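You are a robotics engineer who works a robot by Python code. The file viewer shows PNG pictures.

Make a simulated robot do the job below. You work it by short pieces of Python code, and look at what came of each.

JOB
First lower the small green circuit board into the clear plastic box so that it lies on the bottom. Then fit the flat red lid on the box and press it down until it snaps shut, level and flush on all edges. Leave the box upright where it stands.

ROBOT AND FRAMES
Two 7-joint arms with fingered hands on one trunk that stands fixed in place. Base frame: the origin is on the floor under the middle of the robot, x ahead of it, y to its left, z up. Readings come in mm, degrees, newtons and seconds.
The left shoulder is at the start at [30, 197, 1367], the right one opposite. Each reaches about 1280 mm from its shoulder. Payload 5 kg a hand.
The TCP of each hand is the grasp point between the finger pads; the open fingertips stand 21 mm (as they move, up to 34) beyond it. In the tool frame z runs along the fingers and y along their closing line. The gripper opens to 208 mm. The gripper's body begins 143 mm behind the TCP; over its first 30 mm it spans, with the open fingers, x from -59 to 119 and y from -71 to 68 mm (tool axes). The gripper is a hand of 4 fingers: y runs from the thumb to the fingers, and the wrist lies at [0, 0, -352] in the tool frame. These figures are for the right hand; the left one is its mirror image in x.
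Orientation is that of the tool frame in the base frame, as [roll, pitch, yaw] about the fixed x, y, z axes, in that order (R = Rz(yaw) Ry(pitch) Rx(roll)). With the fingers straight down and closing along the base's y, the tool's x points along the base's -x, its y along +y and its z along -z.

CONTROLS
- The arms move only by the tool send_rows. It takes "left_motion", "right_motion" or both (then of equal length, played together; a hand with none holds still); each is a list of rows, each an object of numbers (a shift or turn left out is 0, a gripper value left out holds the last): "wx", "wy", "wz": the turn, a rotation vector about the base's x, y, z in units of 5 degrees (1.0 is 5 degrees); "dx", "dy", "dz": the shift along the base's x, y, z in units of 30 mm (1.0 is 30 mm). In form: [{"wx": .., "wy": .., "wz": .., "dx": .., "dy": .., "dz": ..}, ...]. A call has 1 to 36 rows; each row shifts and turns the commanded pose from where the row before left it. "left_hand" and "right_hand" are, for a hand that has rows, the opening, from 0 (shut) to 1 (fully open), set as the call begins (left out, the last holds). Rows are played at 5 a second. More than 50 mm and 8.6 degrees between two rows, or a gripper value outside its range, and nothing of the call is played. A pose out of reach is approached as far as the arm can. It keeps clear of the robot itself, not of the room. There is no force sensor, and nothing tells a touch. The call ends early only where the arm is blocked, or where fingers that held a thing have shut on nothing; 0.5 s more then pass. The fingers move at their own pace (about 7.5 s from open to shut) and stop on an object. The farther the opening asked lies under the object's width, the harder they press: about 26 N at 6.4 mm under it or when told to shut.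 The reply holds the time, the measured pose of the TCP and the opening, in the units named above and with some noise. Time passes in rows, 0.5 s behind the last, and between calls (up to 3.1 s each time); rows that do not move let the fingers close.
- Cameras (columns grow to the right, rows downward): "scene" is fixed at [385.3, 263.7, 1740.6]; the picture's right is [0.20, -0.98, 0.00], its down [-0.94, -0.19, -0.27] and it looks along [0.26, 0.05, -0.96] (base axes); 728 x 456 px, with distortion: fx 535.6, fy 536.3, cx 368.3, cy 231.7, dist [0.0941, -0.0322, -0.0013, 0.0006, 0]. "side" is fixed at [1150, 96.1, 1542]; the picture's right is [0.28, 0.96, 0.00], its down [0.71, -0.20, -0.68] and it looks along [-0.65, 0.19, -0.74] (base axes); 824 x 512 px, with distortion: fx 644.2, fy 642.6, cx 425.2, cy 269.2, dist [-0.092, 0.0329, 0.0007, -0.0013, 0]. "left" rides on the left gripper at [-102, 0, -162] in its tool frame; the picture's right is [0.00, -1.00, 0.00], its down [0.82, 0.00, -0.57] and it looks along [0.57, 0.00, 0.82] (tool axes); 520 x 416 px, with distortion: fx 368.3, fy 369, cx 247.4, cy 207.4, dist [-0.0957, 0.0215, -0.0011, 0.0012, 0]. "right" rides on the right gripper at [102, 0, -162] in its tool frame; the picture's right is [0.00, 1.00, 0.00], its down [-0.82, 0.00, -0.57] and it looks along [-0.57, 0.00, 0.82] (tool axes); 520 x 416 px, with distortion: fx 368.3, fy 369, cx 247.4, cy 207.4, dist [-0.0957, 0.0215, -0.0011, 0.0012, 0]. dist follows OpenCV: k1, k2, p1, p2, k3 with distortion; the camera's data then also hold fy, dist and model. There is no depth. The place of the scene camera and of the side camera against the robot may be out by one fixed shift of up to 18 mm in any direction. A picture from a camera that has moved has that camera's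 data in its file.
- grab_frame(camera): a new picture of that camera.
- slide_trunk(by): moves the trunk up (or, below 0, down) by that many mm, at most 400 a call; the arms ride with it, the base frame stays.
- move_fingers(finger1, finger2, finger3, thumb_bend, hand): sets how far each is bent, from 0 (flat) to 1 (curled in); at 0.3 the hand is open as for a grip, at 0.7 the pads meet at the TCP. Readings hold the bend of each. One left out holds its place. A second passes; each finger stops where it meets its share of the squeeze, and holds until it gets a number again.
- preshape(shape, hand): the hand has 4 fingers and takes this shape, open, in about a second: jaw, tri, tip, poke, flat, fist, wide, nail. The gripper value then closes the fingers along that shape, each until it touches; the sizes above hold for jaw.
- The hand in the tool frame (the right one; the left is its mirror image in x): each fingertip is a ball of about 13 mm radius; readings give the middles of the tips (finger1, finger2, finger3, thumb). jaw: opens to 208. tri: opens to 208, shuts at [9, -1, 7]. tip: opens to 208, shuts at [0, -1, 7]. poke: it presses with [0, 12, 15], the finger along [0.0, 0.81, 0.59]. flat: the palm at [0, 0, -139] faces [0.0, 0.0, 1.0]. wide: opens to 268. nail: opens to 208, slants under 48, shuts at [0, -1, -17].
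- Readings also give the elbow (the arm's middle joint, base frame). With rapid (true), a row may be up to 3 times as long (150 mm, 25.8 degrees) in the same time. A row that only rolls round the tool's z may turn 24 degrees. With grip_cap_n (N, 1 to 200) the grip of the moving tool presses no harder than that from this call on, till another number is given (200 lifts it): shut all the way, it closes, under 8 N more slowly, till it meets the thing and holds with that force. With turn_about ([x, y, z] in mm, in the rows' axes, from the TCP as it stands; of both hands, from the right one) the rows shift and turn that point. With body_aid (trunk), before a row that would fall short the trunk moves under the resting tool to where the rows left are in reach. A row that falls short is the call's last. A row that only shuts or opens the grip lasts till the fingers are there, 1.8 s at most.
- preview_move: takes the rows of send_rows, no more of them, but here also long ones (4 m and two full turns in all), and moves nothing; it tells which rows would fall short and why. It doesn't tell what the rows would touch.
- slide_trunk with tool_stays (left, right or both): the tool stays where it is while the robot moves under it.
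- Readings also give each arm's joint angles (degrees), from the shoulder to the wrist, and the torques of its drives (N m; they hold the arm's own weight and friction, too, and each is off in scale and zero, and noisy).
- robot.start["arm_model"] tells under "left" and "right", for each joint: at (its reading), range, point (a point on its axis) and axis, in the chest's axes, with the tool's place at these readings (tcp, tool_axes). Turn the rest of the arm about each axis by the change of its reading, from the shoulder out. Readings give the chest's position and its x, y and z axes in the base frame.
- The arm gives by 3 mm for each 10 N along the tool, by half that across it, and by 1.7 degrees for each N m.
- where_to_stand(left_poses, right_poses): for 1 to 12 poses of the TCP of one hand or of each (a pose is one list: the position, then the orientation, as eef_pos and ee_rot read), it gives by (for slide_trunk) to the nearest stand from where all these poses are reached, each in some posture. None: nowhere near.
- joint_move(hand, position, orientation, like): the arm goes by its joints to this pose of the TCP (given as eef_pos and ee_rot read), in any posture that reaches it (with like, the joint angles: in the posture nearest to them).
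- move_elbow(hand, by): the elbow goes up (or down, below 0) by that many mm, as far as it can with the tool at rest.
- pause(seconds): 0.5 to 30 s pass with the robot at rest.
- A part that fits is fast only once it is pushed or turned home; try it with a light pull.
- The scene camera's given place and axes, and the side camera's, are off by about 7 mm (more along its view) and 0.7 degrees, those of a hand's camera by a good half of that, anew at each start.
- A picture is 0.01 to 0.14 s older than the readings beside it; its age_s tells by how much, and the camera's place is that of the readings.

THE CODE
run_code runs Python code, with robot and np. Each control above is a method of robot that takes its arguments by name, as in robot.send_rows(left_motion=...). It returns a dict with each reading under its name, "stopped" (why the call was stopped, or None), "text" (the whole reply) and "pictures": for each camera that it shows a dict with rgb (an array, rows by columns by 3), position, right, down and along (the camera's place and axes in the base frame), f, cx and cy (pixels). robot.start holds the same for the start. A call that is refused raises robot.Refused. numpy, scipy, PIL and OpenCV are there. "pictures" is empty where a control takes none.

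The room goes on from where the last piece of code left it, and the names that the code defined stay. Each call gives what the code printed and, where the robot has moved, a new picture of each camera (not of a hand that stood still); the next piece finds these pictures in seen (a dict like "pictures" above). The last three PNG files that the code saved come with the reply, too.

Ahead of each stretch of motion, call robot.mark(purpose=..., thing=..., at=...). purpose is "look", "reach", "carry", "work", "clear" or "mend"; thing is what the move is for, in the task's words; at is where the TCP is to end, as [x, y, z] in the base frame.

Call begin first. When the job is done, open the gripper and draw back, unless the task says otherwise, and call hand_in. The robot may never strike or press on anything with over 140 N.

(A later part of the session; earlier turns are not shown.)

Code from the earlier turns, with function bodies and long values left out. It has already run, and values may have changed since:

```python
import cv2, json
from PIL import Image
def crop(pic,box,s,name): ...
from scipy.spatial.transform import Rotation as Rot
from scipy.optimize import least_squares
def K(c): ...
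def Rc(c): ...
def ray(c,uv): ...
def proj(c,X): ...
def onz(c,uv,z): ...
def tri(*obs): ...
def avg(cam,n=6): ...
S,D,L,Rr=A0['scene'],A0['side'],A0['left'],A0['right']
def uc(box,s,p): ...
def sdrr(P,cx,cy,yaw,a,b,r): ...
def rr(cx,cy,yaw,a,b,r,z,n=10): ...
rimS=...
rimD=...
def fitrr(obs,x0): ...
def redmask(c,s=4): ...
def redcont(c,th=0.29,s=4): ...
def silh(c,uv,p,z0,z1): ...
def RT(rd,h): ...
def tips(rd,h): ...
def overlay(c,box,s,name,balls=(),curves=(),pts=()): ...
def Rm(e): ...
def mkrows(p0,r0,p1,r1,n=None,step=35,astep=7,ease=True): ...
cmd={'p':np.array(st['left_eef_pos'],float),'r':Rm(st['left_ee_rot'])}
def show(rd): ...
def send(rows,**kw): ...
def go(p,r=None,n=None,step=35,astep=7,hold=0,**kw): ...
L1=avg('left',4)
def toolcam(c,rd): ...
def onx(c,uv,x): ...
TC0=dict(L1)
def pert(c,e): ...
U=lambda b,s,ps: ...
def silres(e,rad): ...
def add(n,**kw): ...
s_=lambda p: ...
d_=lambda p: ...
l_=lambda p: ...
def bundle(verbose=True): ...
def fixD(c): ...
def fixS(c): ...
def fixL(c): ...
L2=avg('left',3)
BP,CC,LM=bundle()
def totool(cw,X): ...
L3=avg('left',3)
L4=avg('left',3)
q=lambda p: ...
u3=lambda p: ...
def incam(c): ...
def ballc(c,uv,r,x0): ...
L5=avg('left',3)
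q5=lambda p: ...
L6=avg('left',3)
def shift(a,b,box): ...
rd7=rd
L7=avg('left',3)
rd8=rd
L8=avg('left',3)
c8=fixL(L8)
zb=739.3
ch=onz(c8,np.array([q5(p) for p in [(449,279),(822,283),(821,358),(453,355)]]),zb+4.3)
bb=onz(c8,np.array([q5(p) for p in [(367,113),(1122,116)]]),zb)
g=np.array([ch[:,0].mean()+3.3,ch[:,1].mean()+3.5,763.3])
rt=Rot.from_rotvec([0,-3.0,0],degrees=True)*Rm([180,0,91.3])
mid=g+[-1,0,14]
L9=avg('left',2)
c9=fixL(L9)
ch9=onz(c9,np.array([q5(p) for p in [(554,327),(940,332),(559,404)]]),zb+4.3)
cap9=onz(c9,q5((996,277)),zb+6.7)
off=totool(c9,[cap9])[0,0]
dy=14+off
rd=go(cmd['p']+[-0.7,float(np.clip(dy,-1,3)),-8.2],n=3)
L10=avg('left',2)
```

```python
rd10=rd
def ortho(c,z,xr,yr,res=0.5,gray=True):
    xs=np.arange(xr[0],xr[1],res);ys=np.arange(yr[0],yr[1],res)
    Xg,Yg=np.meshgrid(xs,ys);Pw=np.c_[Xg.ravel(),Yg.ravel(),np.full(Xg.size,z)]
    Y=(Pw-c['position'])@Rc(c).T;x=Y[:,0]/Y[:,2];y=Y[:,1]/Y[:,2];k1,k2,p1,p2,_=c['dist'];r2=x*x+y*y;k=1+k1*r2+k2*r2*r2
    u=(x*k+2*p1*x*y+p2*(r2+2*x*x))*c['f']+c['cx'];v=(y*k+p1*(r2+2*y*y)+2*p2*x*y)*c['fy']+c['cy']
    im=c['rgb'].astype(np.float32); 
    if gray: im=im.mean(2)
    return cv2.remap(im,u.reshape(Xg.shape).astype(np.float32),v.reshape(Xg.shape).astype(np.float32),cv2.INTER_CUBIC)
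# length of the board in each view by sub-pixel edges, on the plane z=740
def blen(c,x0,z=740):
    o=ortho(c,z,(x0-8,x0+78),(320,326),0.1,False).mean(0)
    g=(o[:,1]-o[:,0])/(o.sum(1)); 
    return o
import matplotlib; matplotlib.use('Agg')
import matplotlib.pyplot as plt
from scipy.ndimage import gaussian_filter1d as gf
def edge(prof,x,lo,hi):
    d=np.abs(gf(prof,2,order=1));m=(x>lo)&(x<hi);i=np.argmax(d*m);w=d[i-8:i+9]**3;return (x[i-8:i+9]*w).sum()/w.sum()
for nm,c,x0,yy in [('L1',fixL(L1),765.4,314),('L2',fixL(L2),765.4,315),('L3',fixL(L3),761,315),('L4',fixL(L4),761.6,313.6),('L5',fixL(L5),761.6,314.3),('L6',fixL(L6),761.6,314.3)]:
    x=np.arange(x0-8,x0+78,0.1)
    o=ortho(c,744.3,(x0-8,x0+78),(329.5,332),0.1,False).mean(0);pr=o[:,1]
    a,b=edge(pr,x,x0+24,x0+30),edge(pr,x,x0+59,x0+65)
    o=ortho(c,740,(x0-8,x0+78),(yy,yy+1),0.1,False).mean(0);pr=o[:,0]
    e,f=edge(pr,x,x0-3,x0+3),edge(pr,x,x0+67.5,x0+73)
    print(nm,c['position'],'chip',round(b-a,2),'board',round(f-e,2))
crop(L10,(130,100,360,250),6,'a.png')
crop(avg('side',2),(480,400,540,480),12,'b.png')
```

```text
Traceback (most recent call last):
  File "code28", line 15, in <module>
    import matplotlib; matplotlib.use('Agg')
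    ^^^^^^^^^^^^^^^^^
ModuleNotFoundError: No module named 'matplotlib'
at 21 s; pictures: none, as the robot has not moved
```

```python
from scipy.ndimage import gaussian_filter1d as gf
def edge(prof,x,lo,hi):
    d=np.abs(gf(prof,3,order=1));m=(x>lo)&(x<hi);i=np.argmax(d*m);w=d[i-8:i+9]**3;return (x[i-8:i+9]*w).sum()/w.sum()
for nm,c,x0,yy in [('L1',fixL(L1),765.4,314),('L2',fixL(L2),765.4,315),('L3',fixL(L3),761,315),('L4',fixL(L4),761.6,313.6),('L5',fixL(L5),761.6,314.3),('L6',fixL(L6),761.6,314.3)]:
    x=np.arange(x0-8,x0+78,0.1)
    o=ortho(c,744.3,(x0-8,x0+78),(329.5,332),0.1,False).mean(0);pr=o[:,1]
    a,b=edge(pr,x,x0+24,x0+30),edge(pr,x,x0+59,x0+65)
    o=ortho(c,740,(x0-8,x0+78),(yy,yy+1),0.1,False).mean(0);pr=o[:,0]
    e,f=edge(pr,x,x0-3,x0+3),edge(pr,x,x0+67.5,x0+73)
    print(nm,c['position'],'chip',round(b-a,2),'board',round(f-e,2))
crop(L10,(130,100,360,250),6,'a.png')
crop(avg('side',2),(480,400,540,480),12,'b.png')
# SIFT matches on the wood between hand views
sift=cv2.SIFT_create(contrastThreshold=0.005,edgeThreshold=12)
def feats(c):
    g_=cv2.resize(cv2.cvtColor(c['rgb'],cv2.COLOR_RGB2GRAY),None,fx=2,fy=2,interpolation=cv2.INTER_CUBIC)
    k,d=sift.detectAndCompute(g_,None);return (np.array([p.pt for p in k])+0.5)/2-0.5,d
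o1=ortho(fixL(L1),738.5,(640,880),(260,420),0.4,False);o2=ortho(fixL(L2),738.5,(640,880),(260,420),0.4,False)
o3=ortho(CC['D'],738.5,(640,880),(260,420),0.4,False);o4=ortho(fixL(L10),738.5,(640,880),(260,420),0.4,False)
Image.fromarray(np.clip(np.vstack([np.hstack([o1,o2]),np.hstack([o3,o4])]),0,255).astype(np.uint8)).save('c.png')
```

```text
L1 [ 771.14  246.49 1017.88] chip 35.38 board 69.11
L2 [771.99 251.5  920.2 ] chip 35.21 board 69.25
L3 [771.79 252.8  916.7 ] chip 37.99 board 69.16
L4 [772.52 251.79 933.88] chip 34.95 board 69.56
L5 [776.48 236.95 922.51] chip 35.28 board 69.36
L6 [776.72 237.86 917.72] chip 34.58 board 68.8
at 21 s; pictures: a.png, b.png, c.png
```

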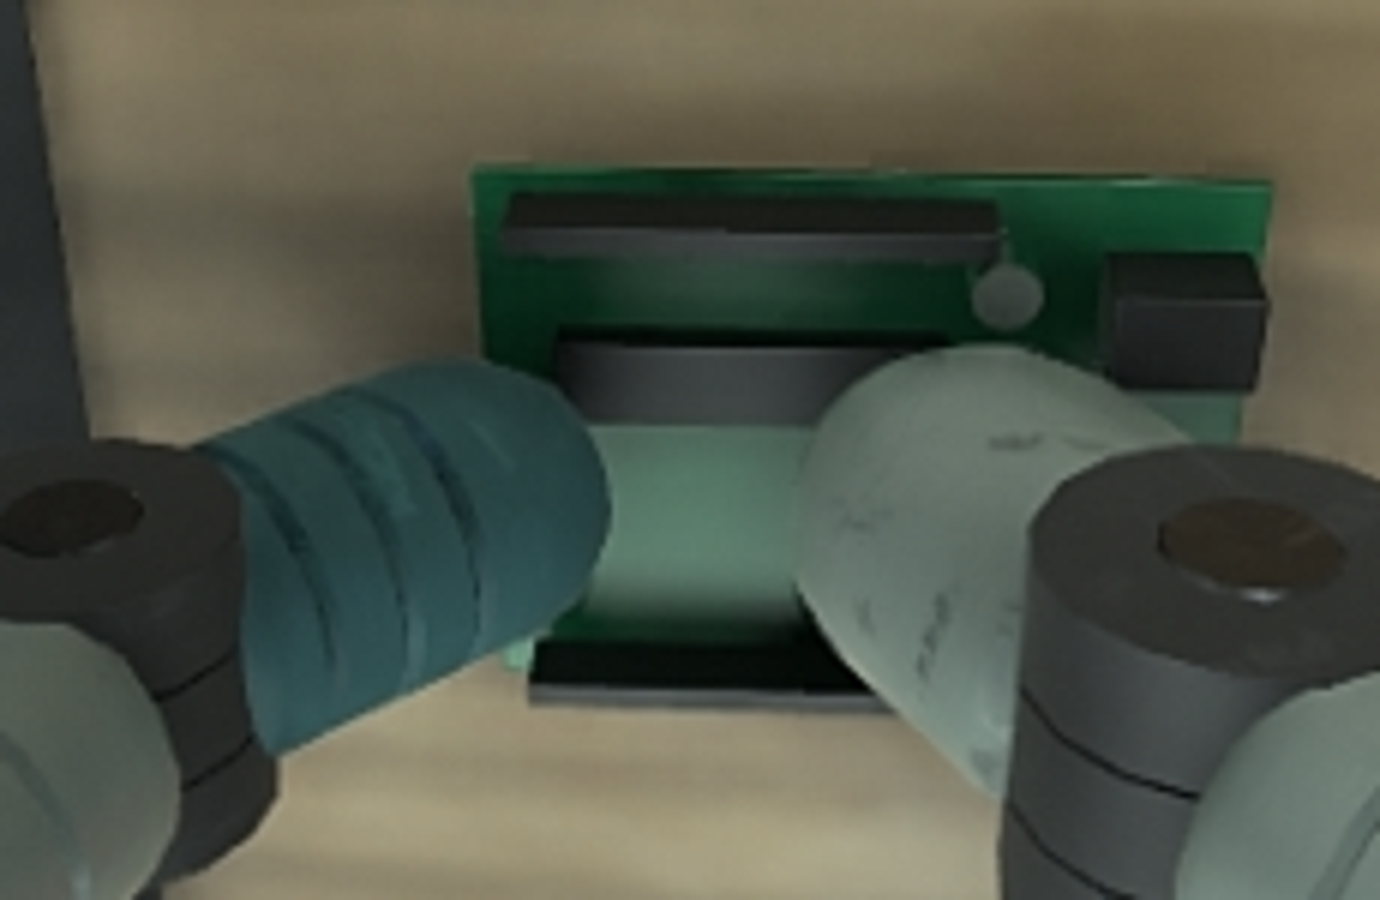

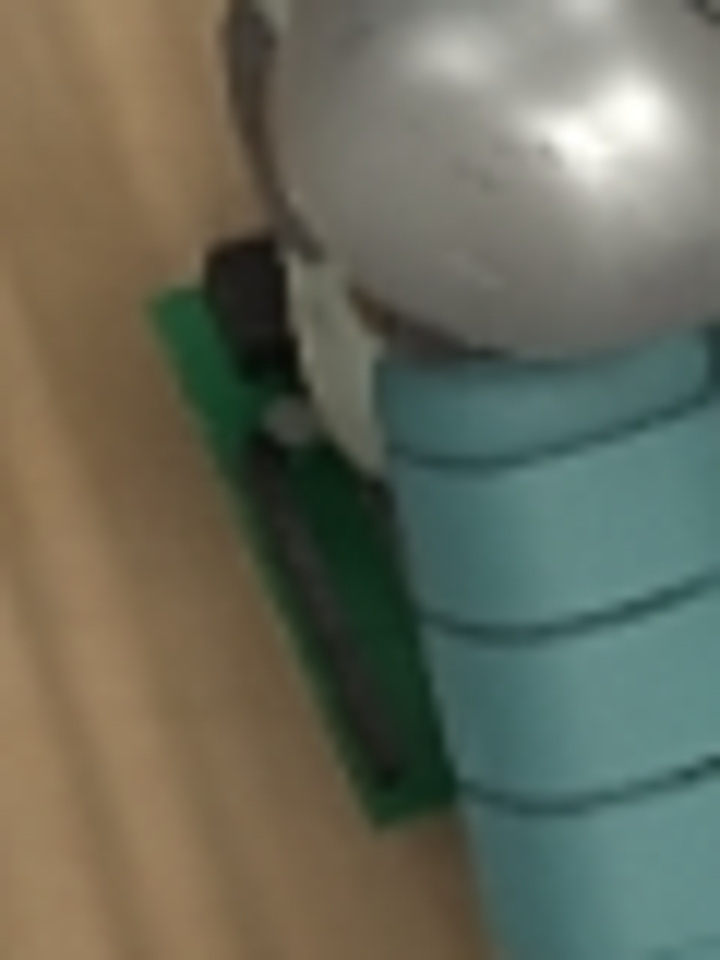

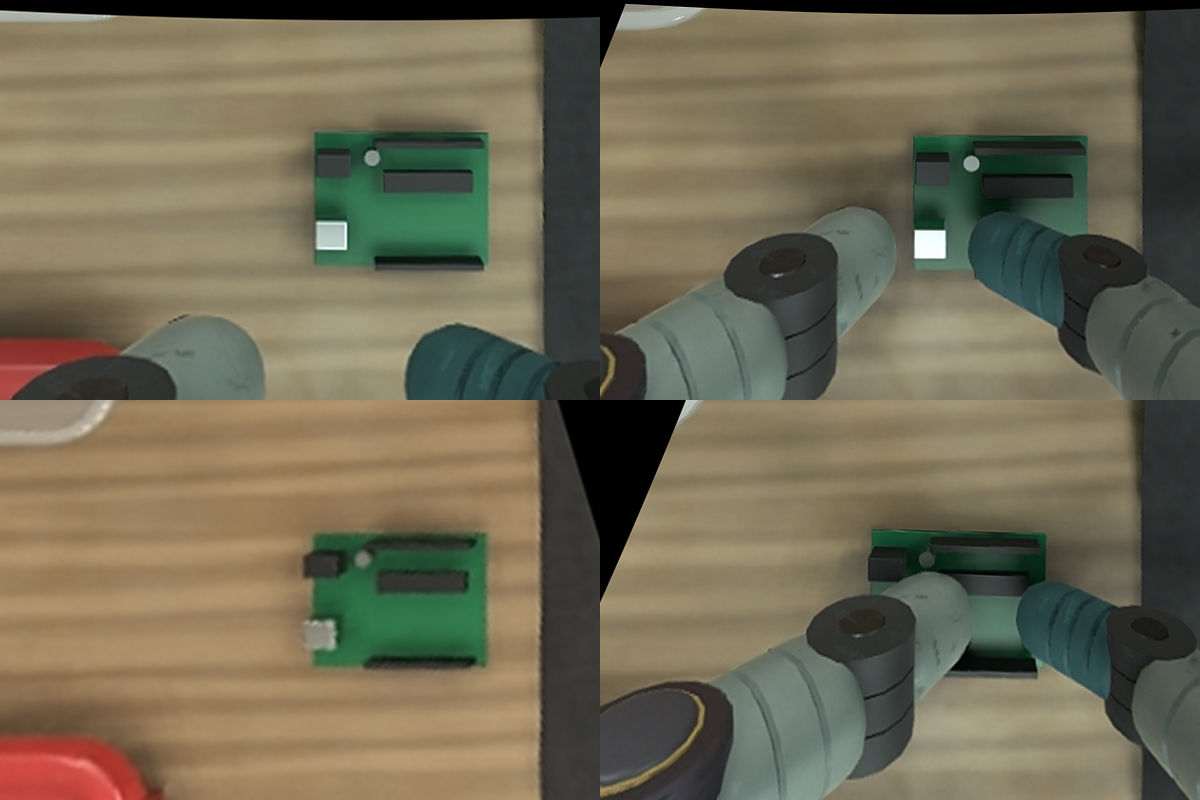

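```python
zb=741.4
c10=fixL(L10)
for nm,c,pts in [('L8',c8,[(367,113),(1122,116),(868,230),(963,315)]),('L9',c9,[(473,155),(1253,160),(996,277),(1098,366)]),('L10',c10,[(470,167),(1274,182),(1007,296),(1110,388)])]:
    b=onz(c,np.array([q5(p) for p in pts[:2]]),zb)
    # cloth edge and grain as references
    x=np.arange(845,870,0.1);o=ortho(c,740,(845,870),(285,310),0.1).mean(0);ce=edge(o,x,850,865)
    print(nm,b.ravel(),np.degrees(np.arctan2(*(b[0]-b[1])[[1,0]])).round(2),'cap',onz(c,q5(pts[2]),zb+6.7),'jack corner',onz(c,q5(pts[3]),zb+10.8),'cloth',round(ce,2))
    print('   tool: jack',totool(c,[onz(c,q5(pts[3]),zb+10.8)]),'cap',totool(c,[onz(c,q5(pts[2]),zb+6.7)]))
c7=fixL(L7)
print('L7 chip end',totool(c7,[onz(c7,q5((362,345)),zb+4.2),onz(c7,q5((755,352)),zb+4.2),onz(c7,q5((1056,300)),zb+10.8),onz(c7,q5((300,240)),zb+8.5),onz(c7,q5((276,170)),zb)]),rd7['left_fingertips'])
ims=[np.array(Image.fromarray(c['rgb']).crop((270,145,340,185)).resize((700,400),Image.BICUBIC)) for c in (L1,L4,L9,L10)]
Image.fromarray(np.vstack([np.hstack(ims[:2]),np.hstack(ims[2:])])).save('a.png')
crop(S,(552,105,592,185),14,'b.png')
```

```text
L8 [820.84 314.66 741.4  751.52 312.32 741.4 ] 1.93 cap [773.99 321.54 748.1 ] jack corner [765.06 327.62 752.2 ] cloth 857.06
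   tool: jack [[ -8.32 -23.52  28.03]] cap [[-14.53 -14.96  32.68]]
L9 [819.8  313.97 741.4  750.99 311.41 741.4 ] 2.13 cap [773.09 320.62 748.1 ] jack corner [763.84 326.74 752.2 ] cloth 855.88
   tool: jack [[ -7.73 -34.61  19.33]] cap [[-14.05 -25.72  23.87]]
L10 [818.   312.04 741.4  749.21 310.47 741.4 ] 1.31 cap [771.59 319.03 748.1 ] jack corner [762.55 325.18 752.2 ] cloth 855.7
   tool: jack [[ -8.95 -34.6   12.95]] cap [[-15.3  -25.89  17.45]]
L7 chip end [[ -8.8   29.97  21.31]
 [ -9.1   -4.61  19.18]
 [-18.02 -29.03  11.05]
 [-20.69  33.56  17.2 ]
 [-23.35  36.8   25.91]] [[-36.9, 131.9, 2.5], [-0.3, 32.3, 8.3], [36.8, 131.7, 1.7], [0.6, -38.4, 5.1]]
at 21 s; pictures: a.png, b.png
```

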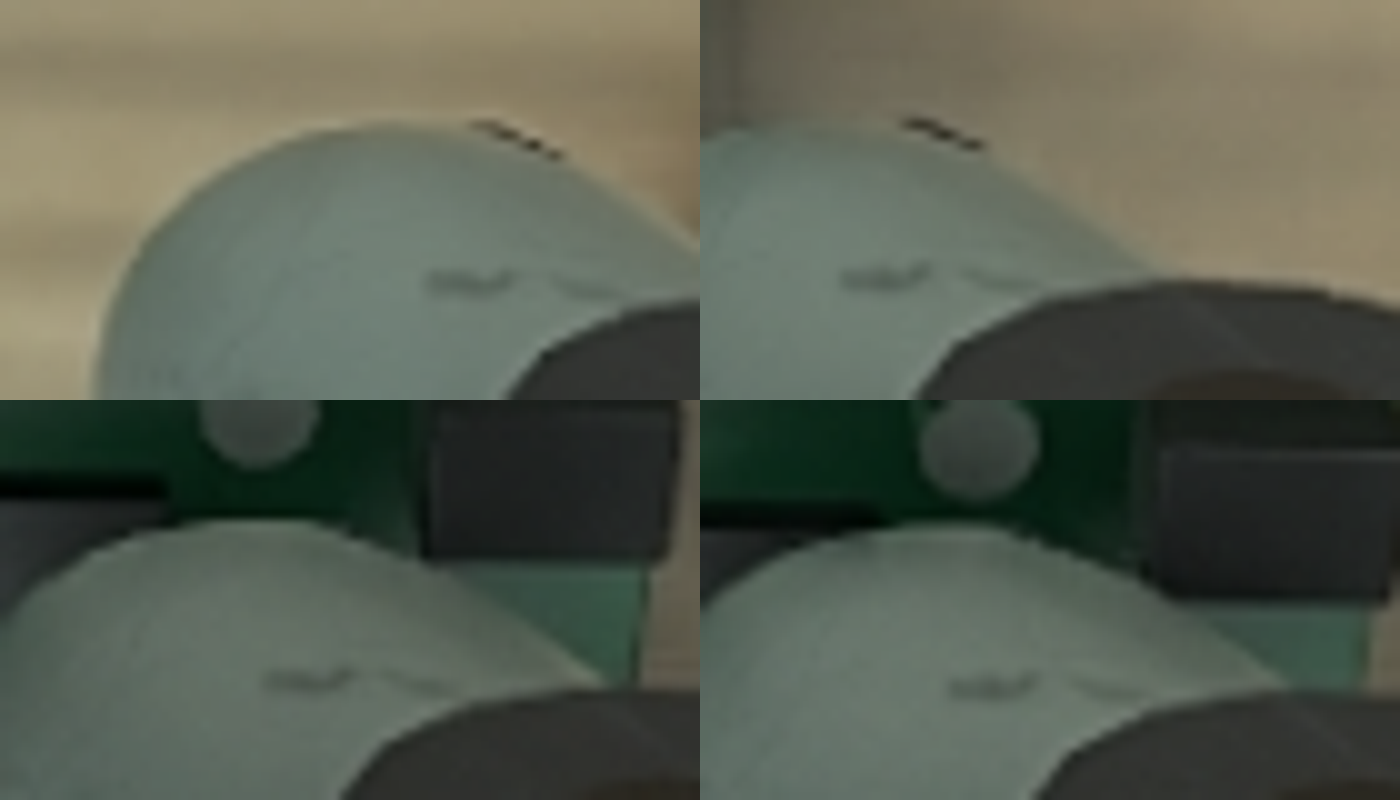

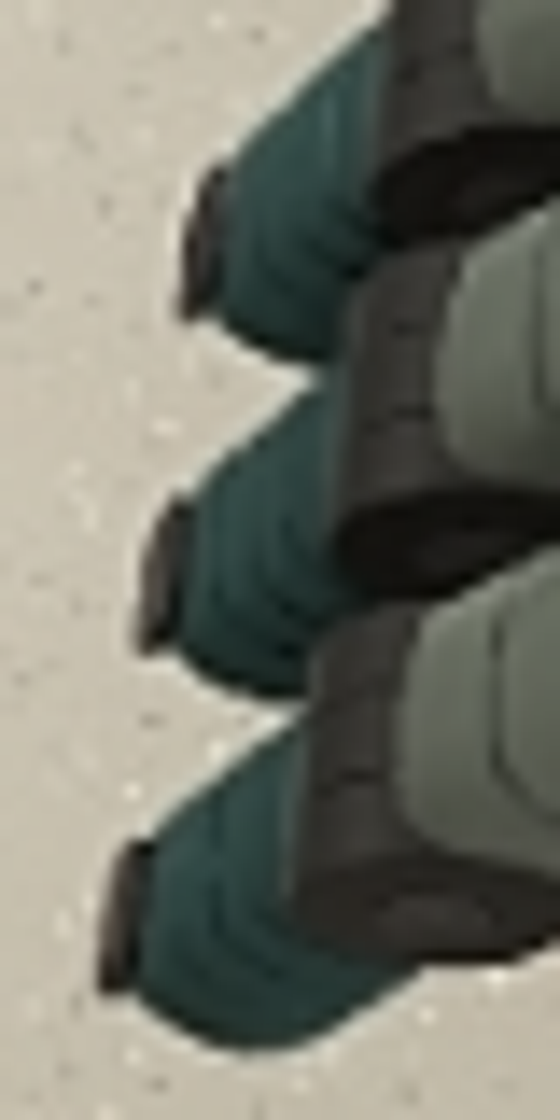

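```python
rd=send([{'dx':0}]*3,left_hand=0,grip_cap_n=6)
rd11=rd;L11=avg('left',1)
print(tips(rd,'left'))
crop(L11,(130,100,360,250),6,'a.png')
```

```text
cmd [798.35 338.12 762.1 ]
stopped None
time_s 22.5
left_eef_pos [798.2, 337.7, 766.3]
left_ee_rot [177.0, -0.1, 91.0]
left_width 7.0
left_bend [0.18, 0.68, 0.18, 0.69]
left_fingertips [[-36.1, 137.0, -0.8], [-0.1, 18.2, 8.1], [36.7, 137.7, -0.6], [0.1, -17.3, 4.7]]
left_joint angles [15.3, 68.9, -1.2, 71.8, -31.5, 34.7, 10.2]
left_joint torques [-18.25, -49.24, 4.7, -15.15, -0.47, -0.81, -0.09]
chest position [5.5, 1.1, 1365.2]
[[935.58 303.98 774.21]
 [816.8  337.94 759.16]
 [935.02 376.78 774.17]
 [781.17 337.51 760.7 ]]
at 23 s; pictures: scene, left, side, a.png
```

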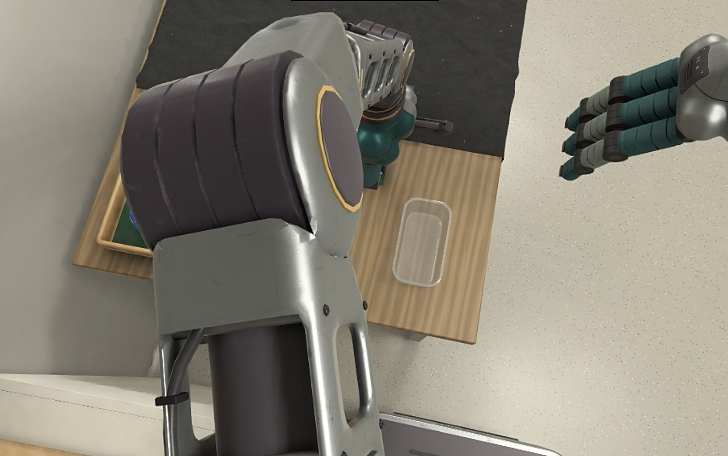

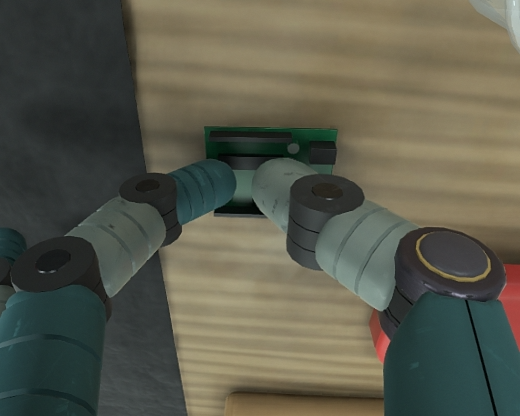

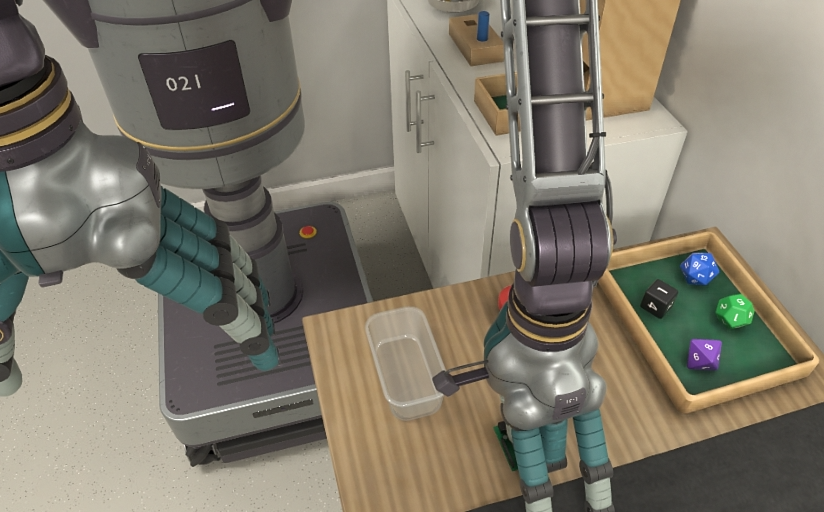

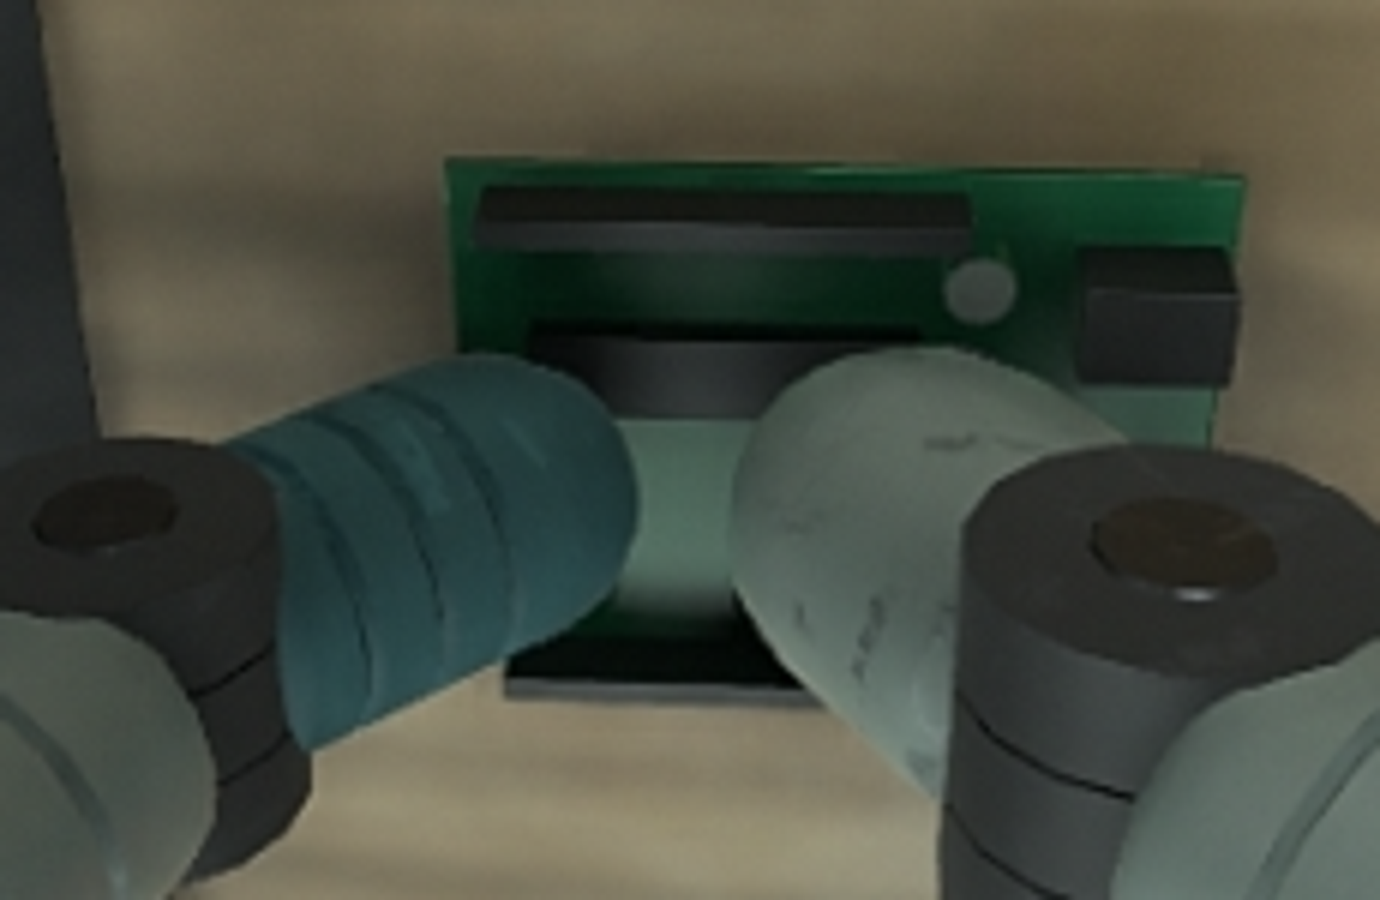

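```python
robot.mark(purpose='carry',thing='small green circuit board',at=[645,218,768])
rd=send([{'dz':d/30} for d in (1.2,1.2,1.2,1.5,2.5,4,4)])
rd12=rd;L12=avg('left',1)
print(tips(rd,'left'))
print('board',shift(L11,L12,(200,120,342,155)))
crop(L12,(130,100,360,250),6,'a.png')
```

```text
cmd [798.35 338.12 777.7 ]
stopped None
time_s 24.3
left_eef_pos [797.3, 337.3, 778.7]
left_ee_rot [177.0, 0.0, 91.0]
left_width 5.8
left_bend [0.25, 0.68, 0.25, 0.69]
left_fingertips [[-36.8, 125.0, 4.6], [0.0, 16.8, 9.1], [36.6, 124.3, 4.7], [0.2, -17.7, 4.9]]
left_joint angles [14.9, 67.4, -1.3, 73.1, -31.4, 34.7, 10.4]
left_joint torques [-19.68, -53.41, 5.16, -17.52, -0.4, -0.74, 0.11]
chest position [5.9, 1.3, 1365.2]
[[922.99 302.69 780.65]
 [814.55 337.6  770.49]
 [921.02 376.07 780.51]
 [779.88 337.2  772.88]]
board [ 1.63 -0.15  0.9 ]
at 24 s; pictures: scene, left, side, a.png
```

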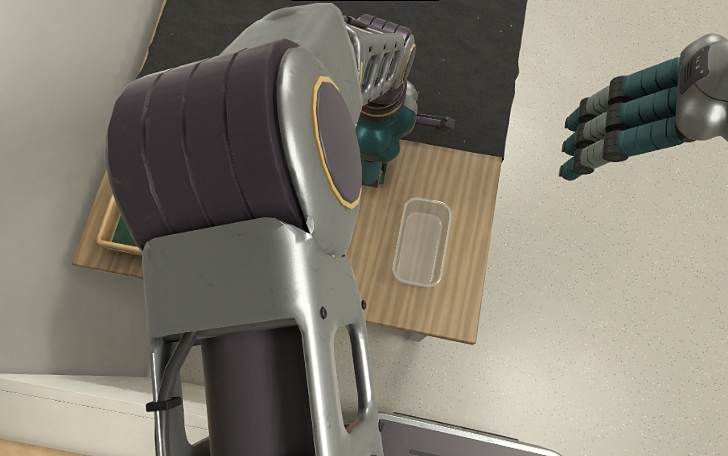

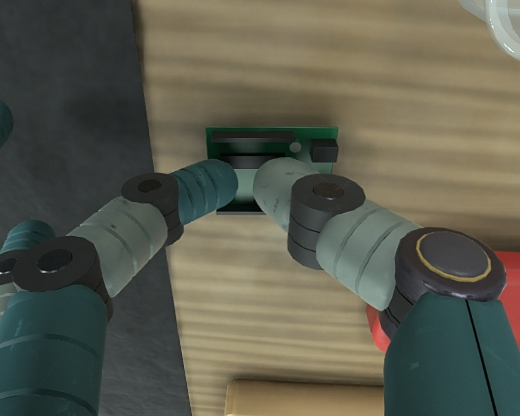

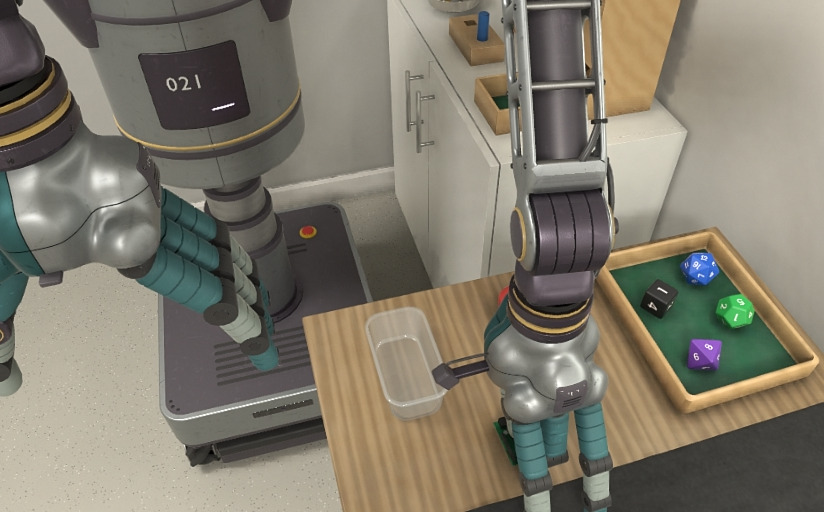

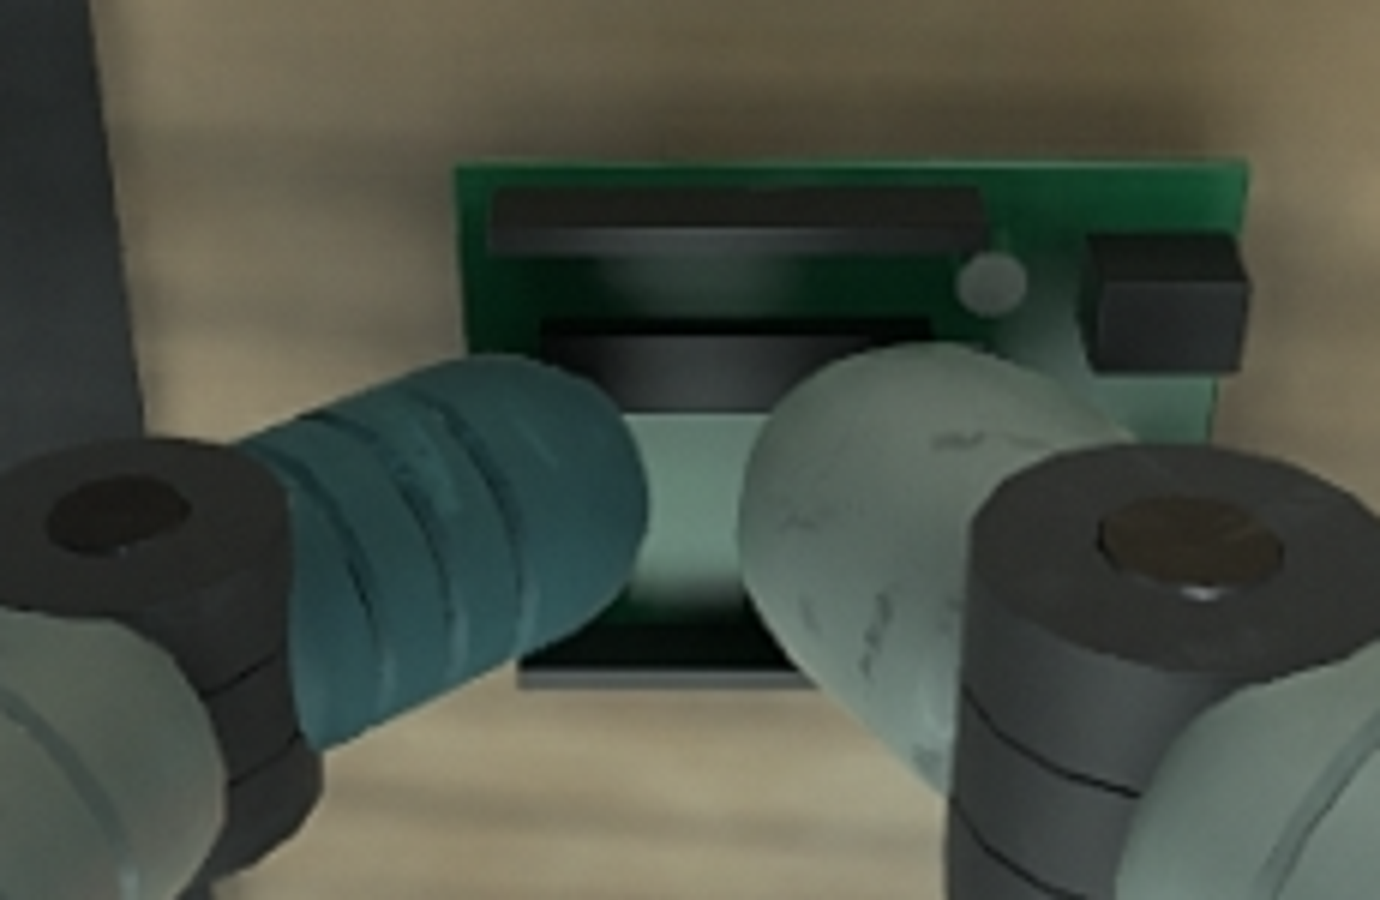

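```python
c11=fixL(L11);c12=fixL(L12)
f11=[((443,157),0),((1247,175),0),((980,291),6.7),((1090,292),9.5),((1238,294),9.5),((1230,386),9.5),((1084,384),9.5),((474,224),8.5),((474,249),8.5),((972,257),8.5),((503,697),8.5),((503,679),8.5),((485,184),0),((968,196),0),((1230,249),0)]
f12=[(454,165),(1250,160),(992,285),(1100,282),(1248,282),(1240,372),(1094,372),(489,229),(489,254),(987,251),(518,688),(518,670),(497,191),(980,185),(1235,233)]
TCc=pert(TC0,BP[:6])
Mw=np.array([onz(c11,q5(p),zb+h) for p,h in f11]);Mt=totool(c11,Mw);uv=np.array([q5(p) for p in f12])
ex=(Mw[0]-Mw[1]);ex/=np.linalg.norm(ex);ey=np.cross([0,0,1],ex)
Bw=np.array([Mw[0],Mw[1],Mw[1]+53.3*ey,Mw[0]+53.3*ey])-[0,0,1.6];Bt=totool(c11,Bw)
piv=np.array([-4,-1,22.])
def mv(p,X): return Rot.from_rotvec(p[3:],degrees=True).apply(X-piv)+piv+p[:3]
r=least_squares(lambda p:np.r_[(proj(TCc,mv(p,Mt))-uv).ravel()/0.3,p[:3]/1.5],np.zeros(6))
print(r.x,np.std(r.fun));Bt2=mv(r.x,Bt);print(Bt,Bt2,sep='\n')
R,t=RT(rd12,'left');print(Bt2@R.T+t,(Bt2@R.T).mean(0))
RIM=fitrr([(CC['S'],rimS),(CC['D'],rimD)],[650,210,0,75,45,20,800])[0];print(RIM)
overlay(c12,(400,0,520,100),8,'a.png',curves=[rr(*RIM),rr(*RIM[:6],RIM[6]+2.7)])
```

```text
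[ 0.21 -1.13  1.59 -2.91 -2.68 -0.2 ] 1.0036285303497277
[[-24.15  22.23  28.14]
 [-23.94 -46.45  24.75]
 [ 29.36 -46.27  24.63]
 [ 29.16  22.4   28.02]]
[[-24.09  21.43  27.59]
 [-24.05 -47.33  27.71]
 [ 29.2  -47.28  30.08]
 [ 29.16  21.47  29.96]]
[[820.56 313.61 752.26]
 [751.91 312.46 748.55]
 [751.15 365.7  746.19]
 [819.8  366.86 749.9 ]] [-11.44   2.36 -29.47]
[639.64 219.91   0.21  78.76  42.63  23.59 796.89]
at 24 s; pictures: a.png
```

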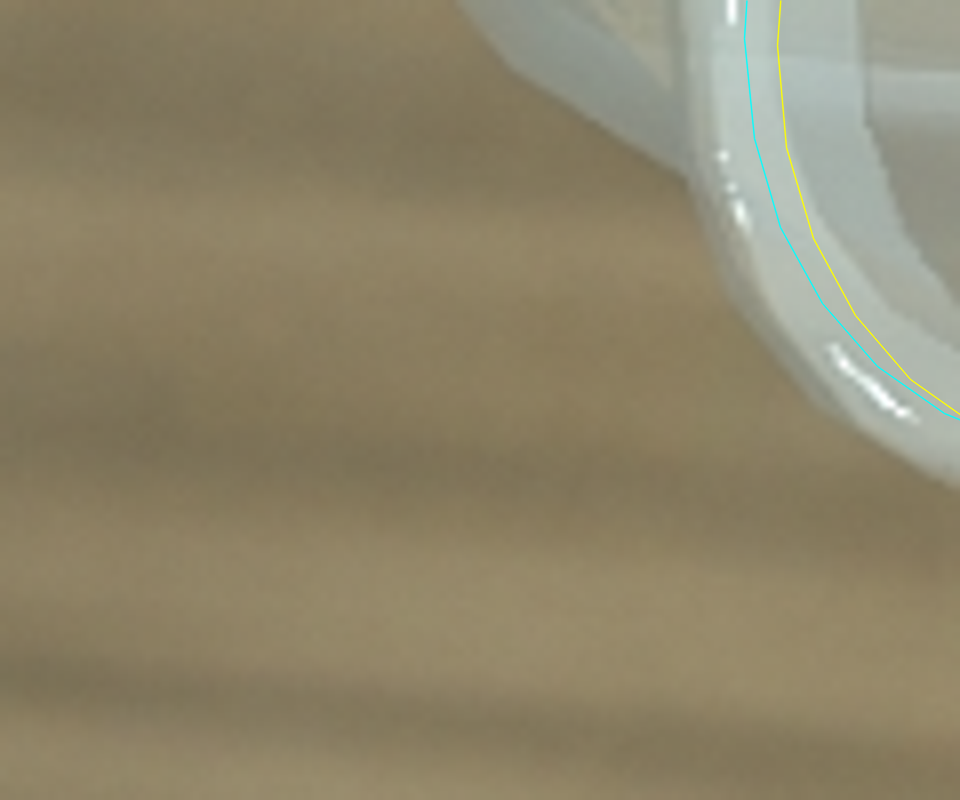

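```python
rd=robot.pause(seconds=1.0);show(rd)
L13=avg('left',1)
for b in [(200,120,230,150),(305,120,345,168),(285,138,305,155),(212,200,262,220),(225,150,260,172)]:
    print(b,shift(L12,L13,b))
crop(L13,(130,100,360,250),6,'a.png')
```

```text
stopped None
time_s 25.4
left_eef_pos [797.5, 337.3, 778.3]
left_ee_rot [177.2, 0.1, 91.0]
left_width 5.8
left_bend [0.25, 0.68, 0.25, 0.69]
left_fingertips [[-36.8, 125.0, 4.6], [0.0, 16.8, 9.1], [36.6, 124.3, 4.7], [0.2, -17.7, 4.9]]
left_joint angles [15.0, 67.5, -1.2, 72.9, -31.3, 34.9, 10.3]
left_joint torques [-20.46, -53.88, 5.29, -17.48, -0.5, -0.95, -0.06]
chest position [6.0, 1.3, 1365.2]
(200, 120, 230, 150) [-0.06  1.43  0.98]
(305, 120, 345, 168) [0.21 1.01 0.97]
(285, 138, 305, 155) [0.36 1.43 0.88]
(212, 200, 262, 220) [-1.64 -3.64  0.9 ]
(225, 150, 260, 172) [-0.13 -0.4   0.95]
at 25 s; pictures: scene, side, a.png
```

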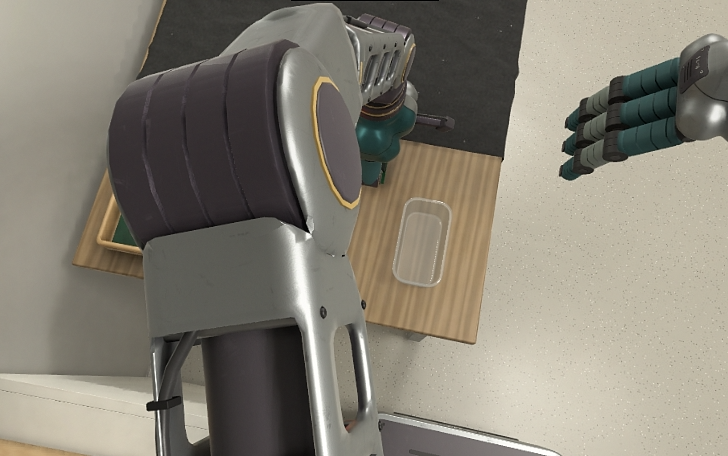

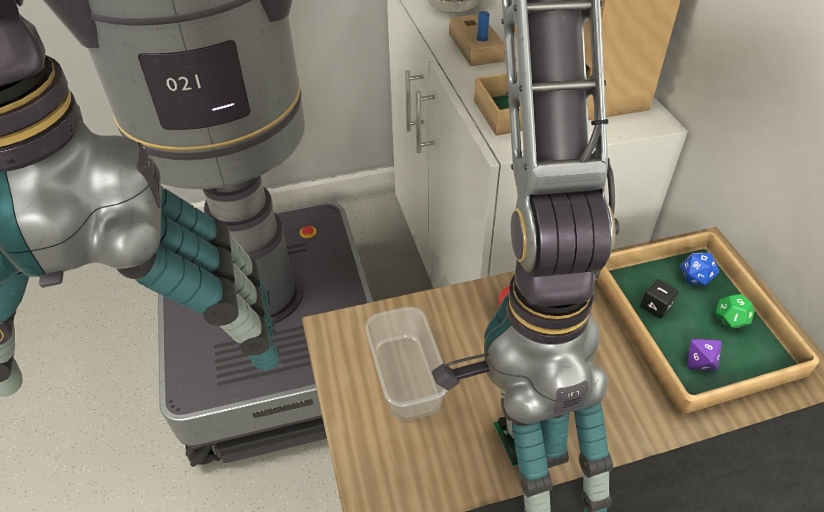

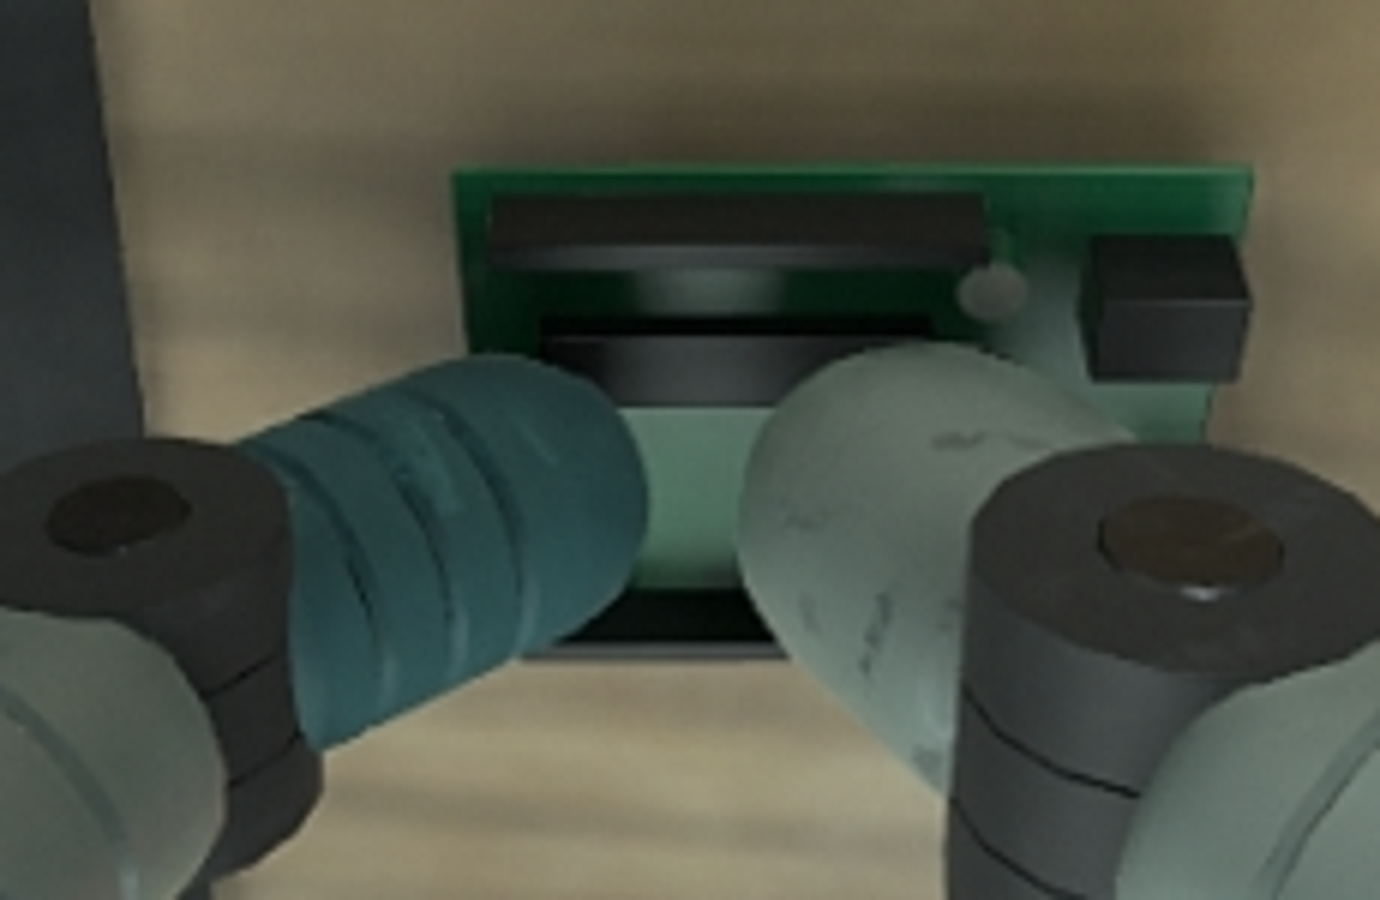

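```python
rd=go(cmd['p']+[-45,-10,16],n=7)
rd14=rd;L14=avg('left',1)
for b in [(200,120,230,150),(305,120,345,168),(285,138,305,155),(212,200,262,220),(225,150,260,172)]:
    print(b,shift(L13,L14,b))
crop(L14,(130,100,360,250),6,'a.png')
crop(avg('side',1),(460,370,540,460),10,'b.png')
```

```text
cmd [753.35 328.12 793.7 ]
stopped None
time_s 27.4
left_eef_pos [753.3, 327.2, 795.7]
left_ee_rot [177.1, 0.1, 91.5]
left_width 5.8
left_bend [0.25, 0.68, 0.25, 0.69]
left_fingertips [[-36.8, 125.0, 4.6], [0.0, 16.8, 9.1], [36.6, 124.3, 4.7], [0.2, -17.7, 4.9]]
left_joint angles [13.0, 62.4, -3.8, 83.6, -32.1, 29.6, 13.8]
left_joint torques [-19.68, -51.14, 5.78, -17.06, -0.42, -0.74, -0.04]
chest position [5.8, 1.2, 1365.2]
(200, 120, 230, 150) [0.18 0.16 0.99]
(305, 120, 345, 168) [-0.02  0.1   0.96]
(285, 138, 305, 155) [ 0.08 -0.05  0.98]
(212, 200, 262, 220) [ 0.08 -0.    0.99]
(225, 150, 260, 172) [ 0.17 -0.02  0.99]
at 27 s; pictures: scene, left, side, a.png, b.png
```

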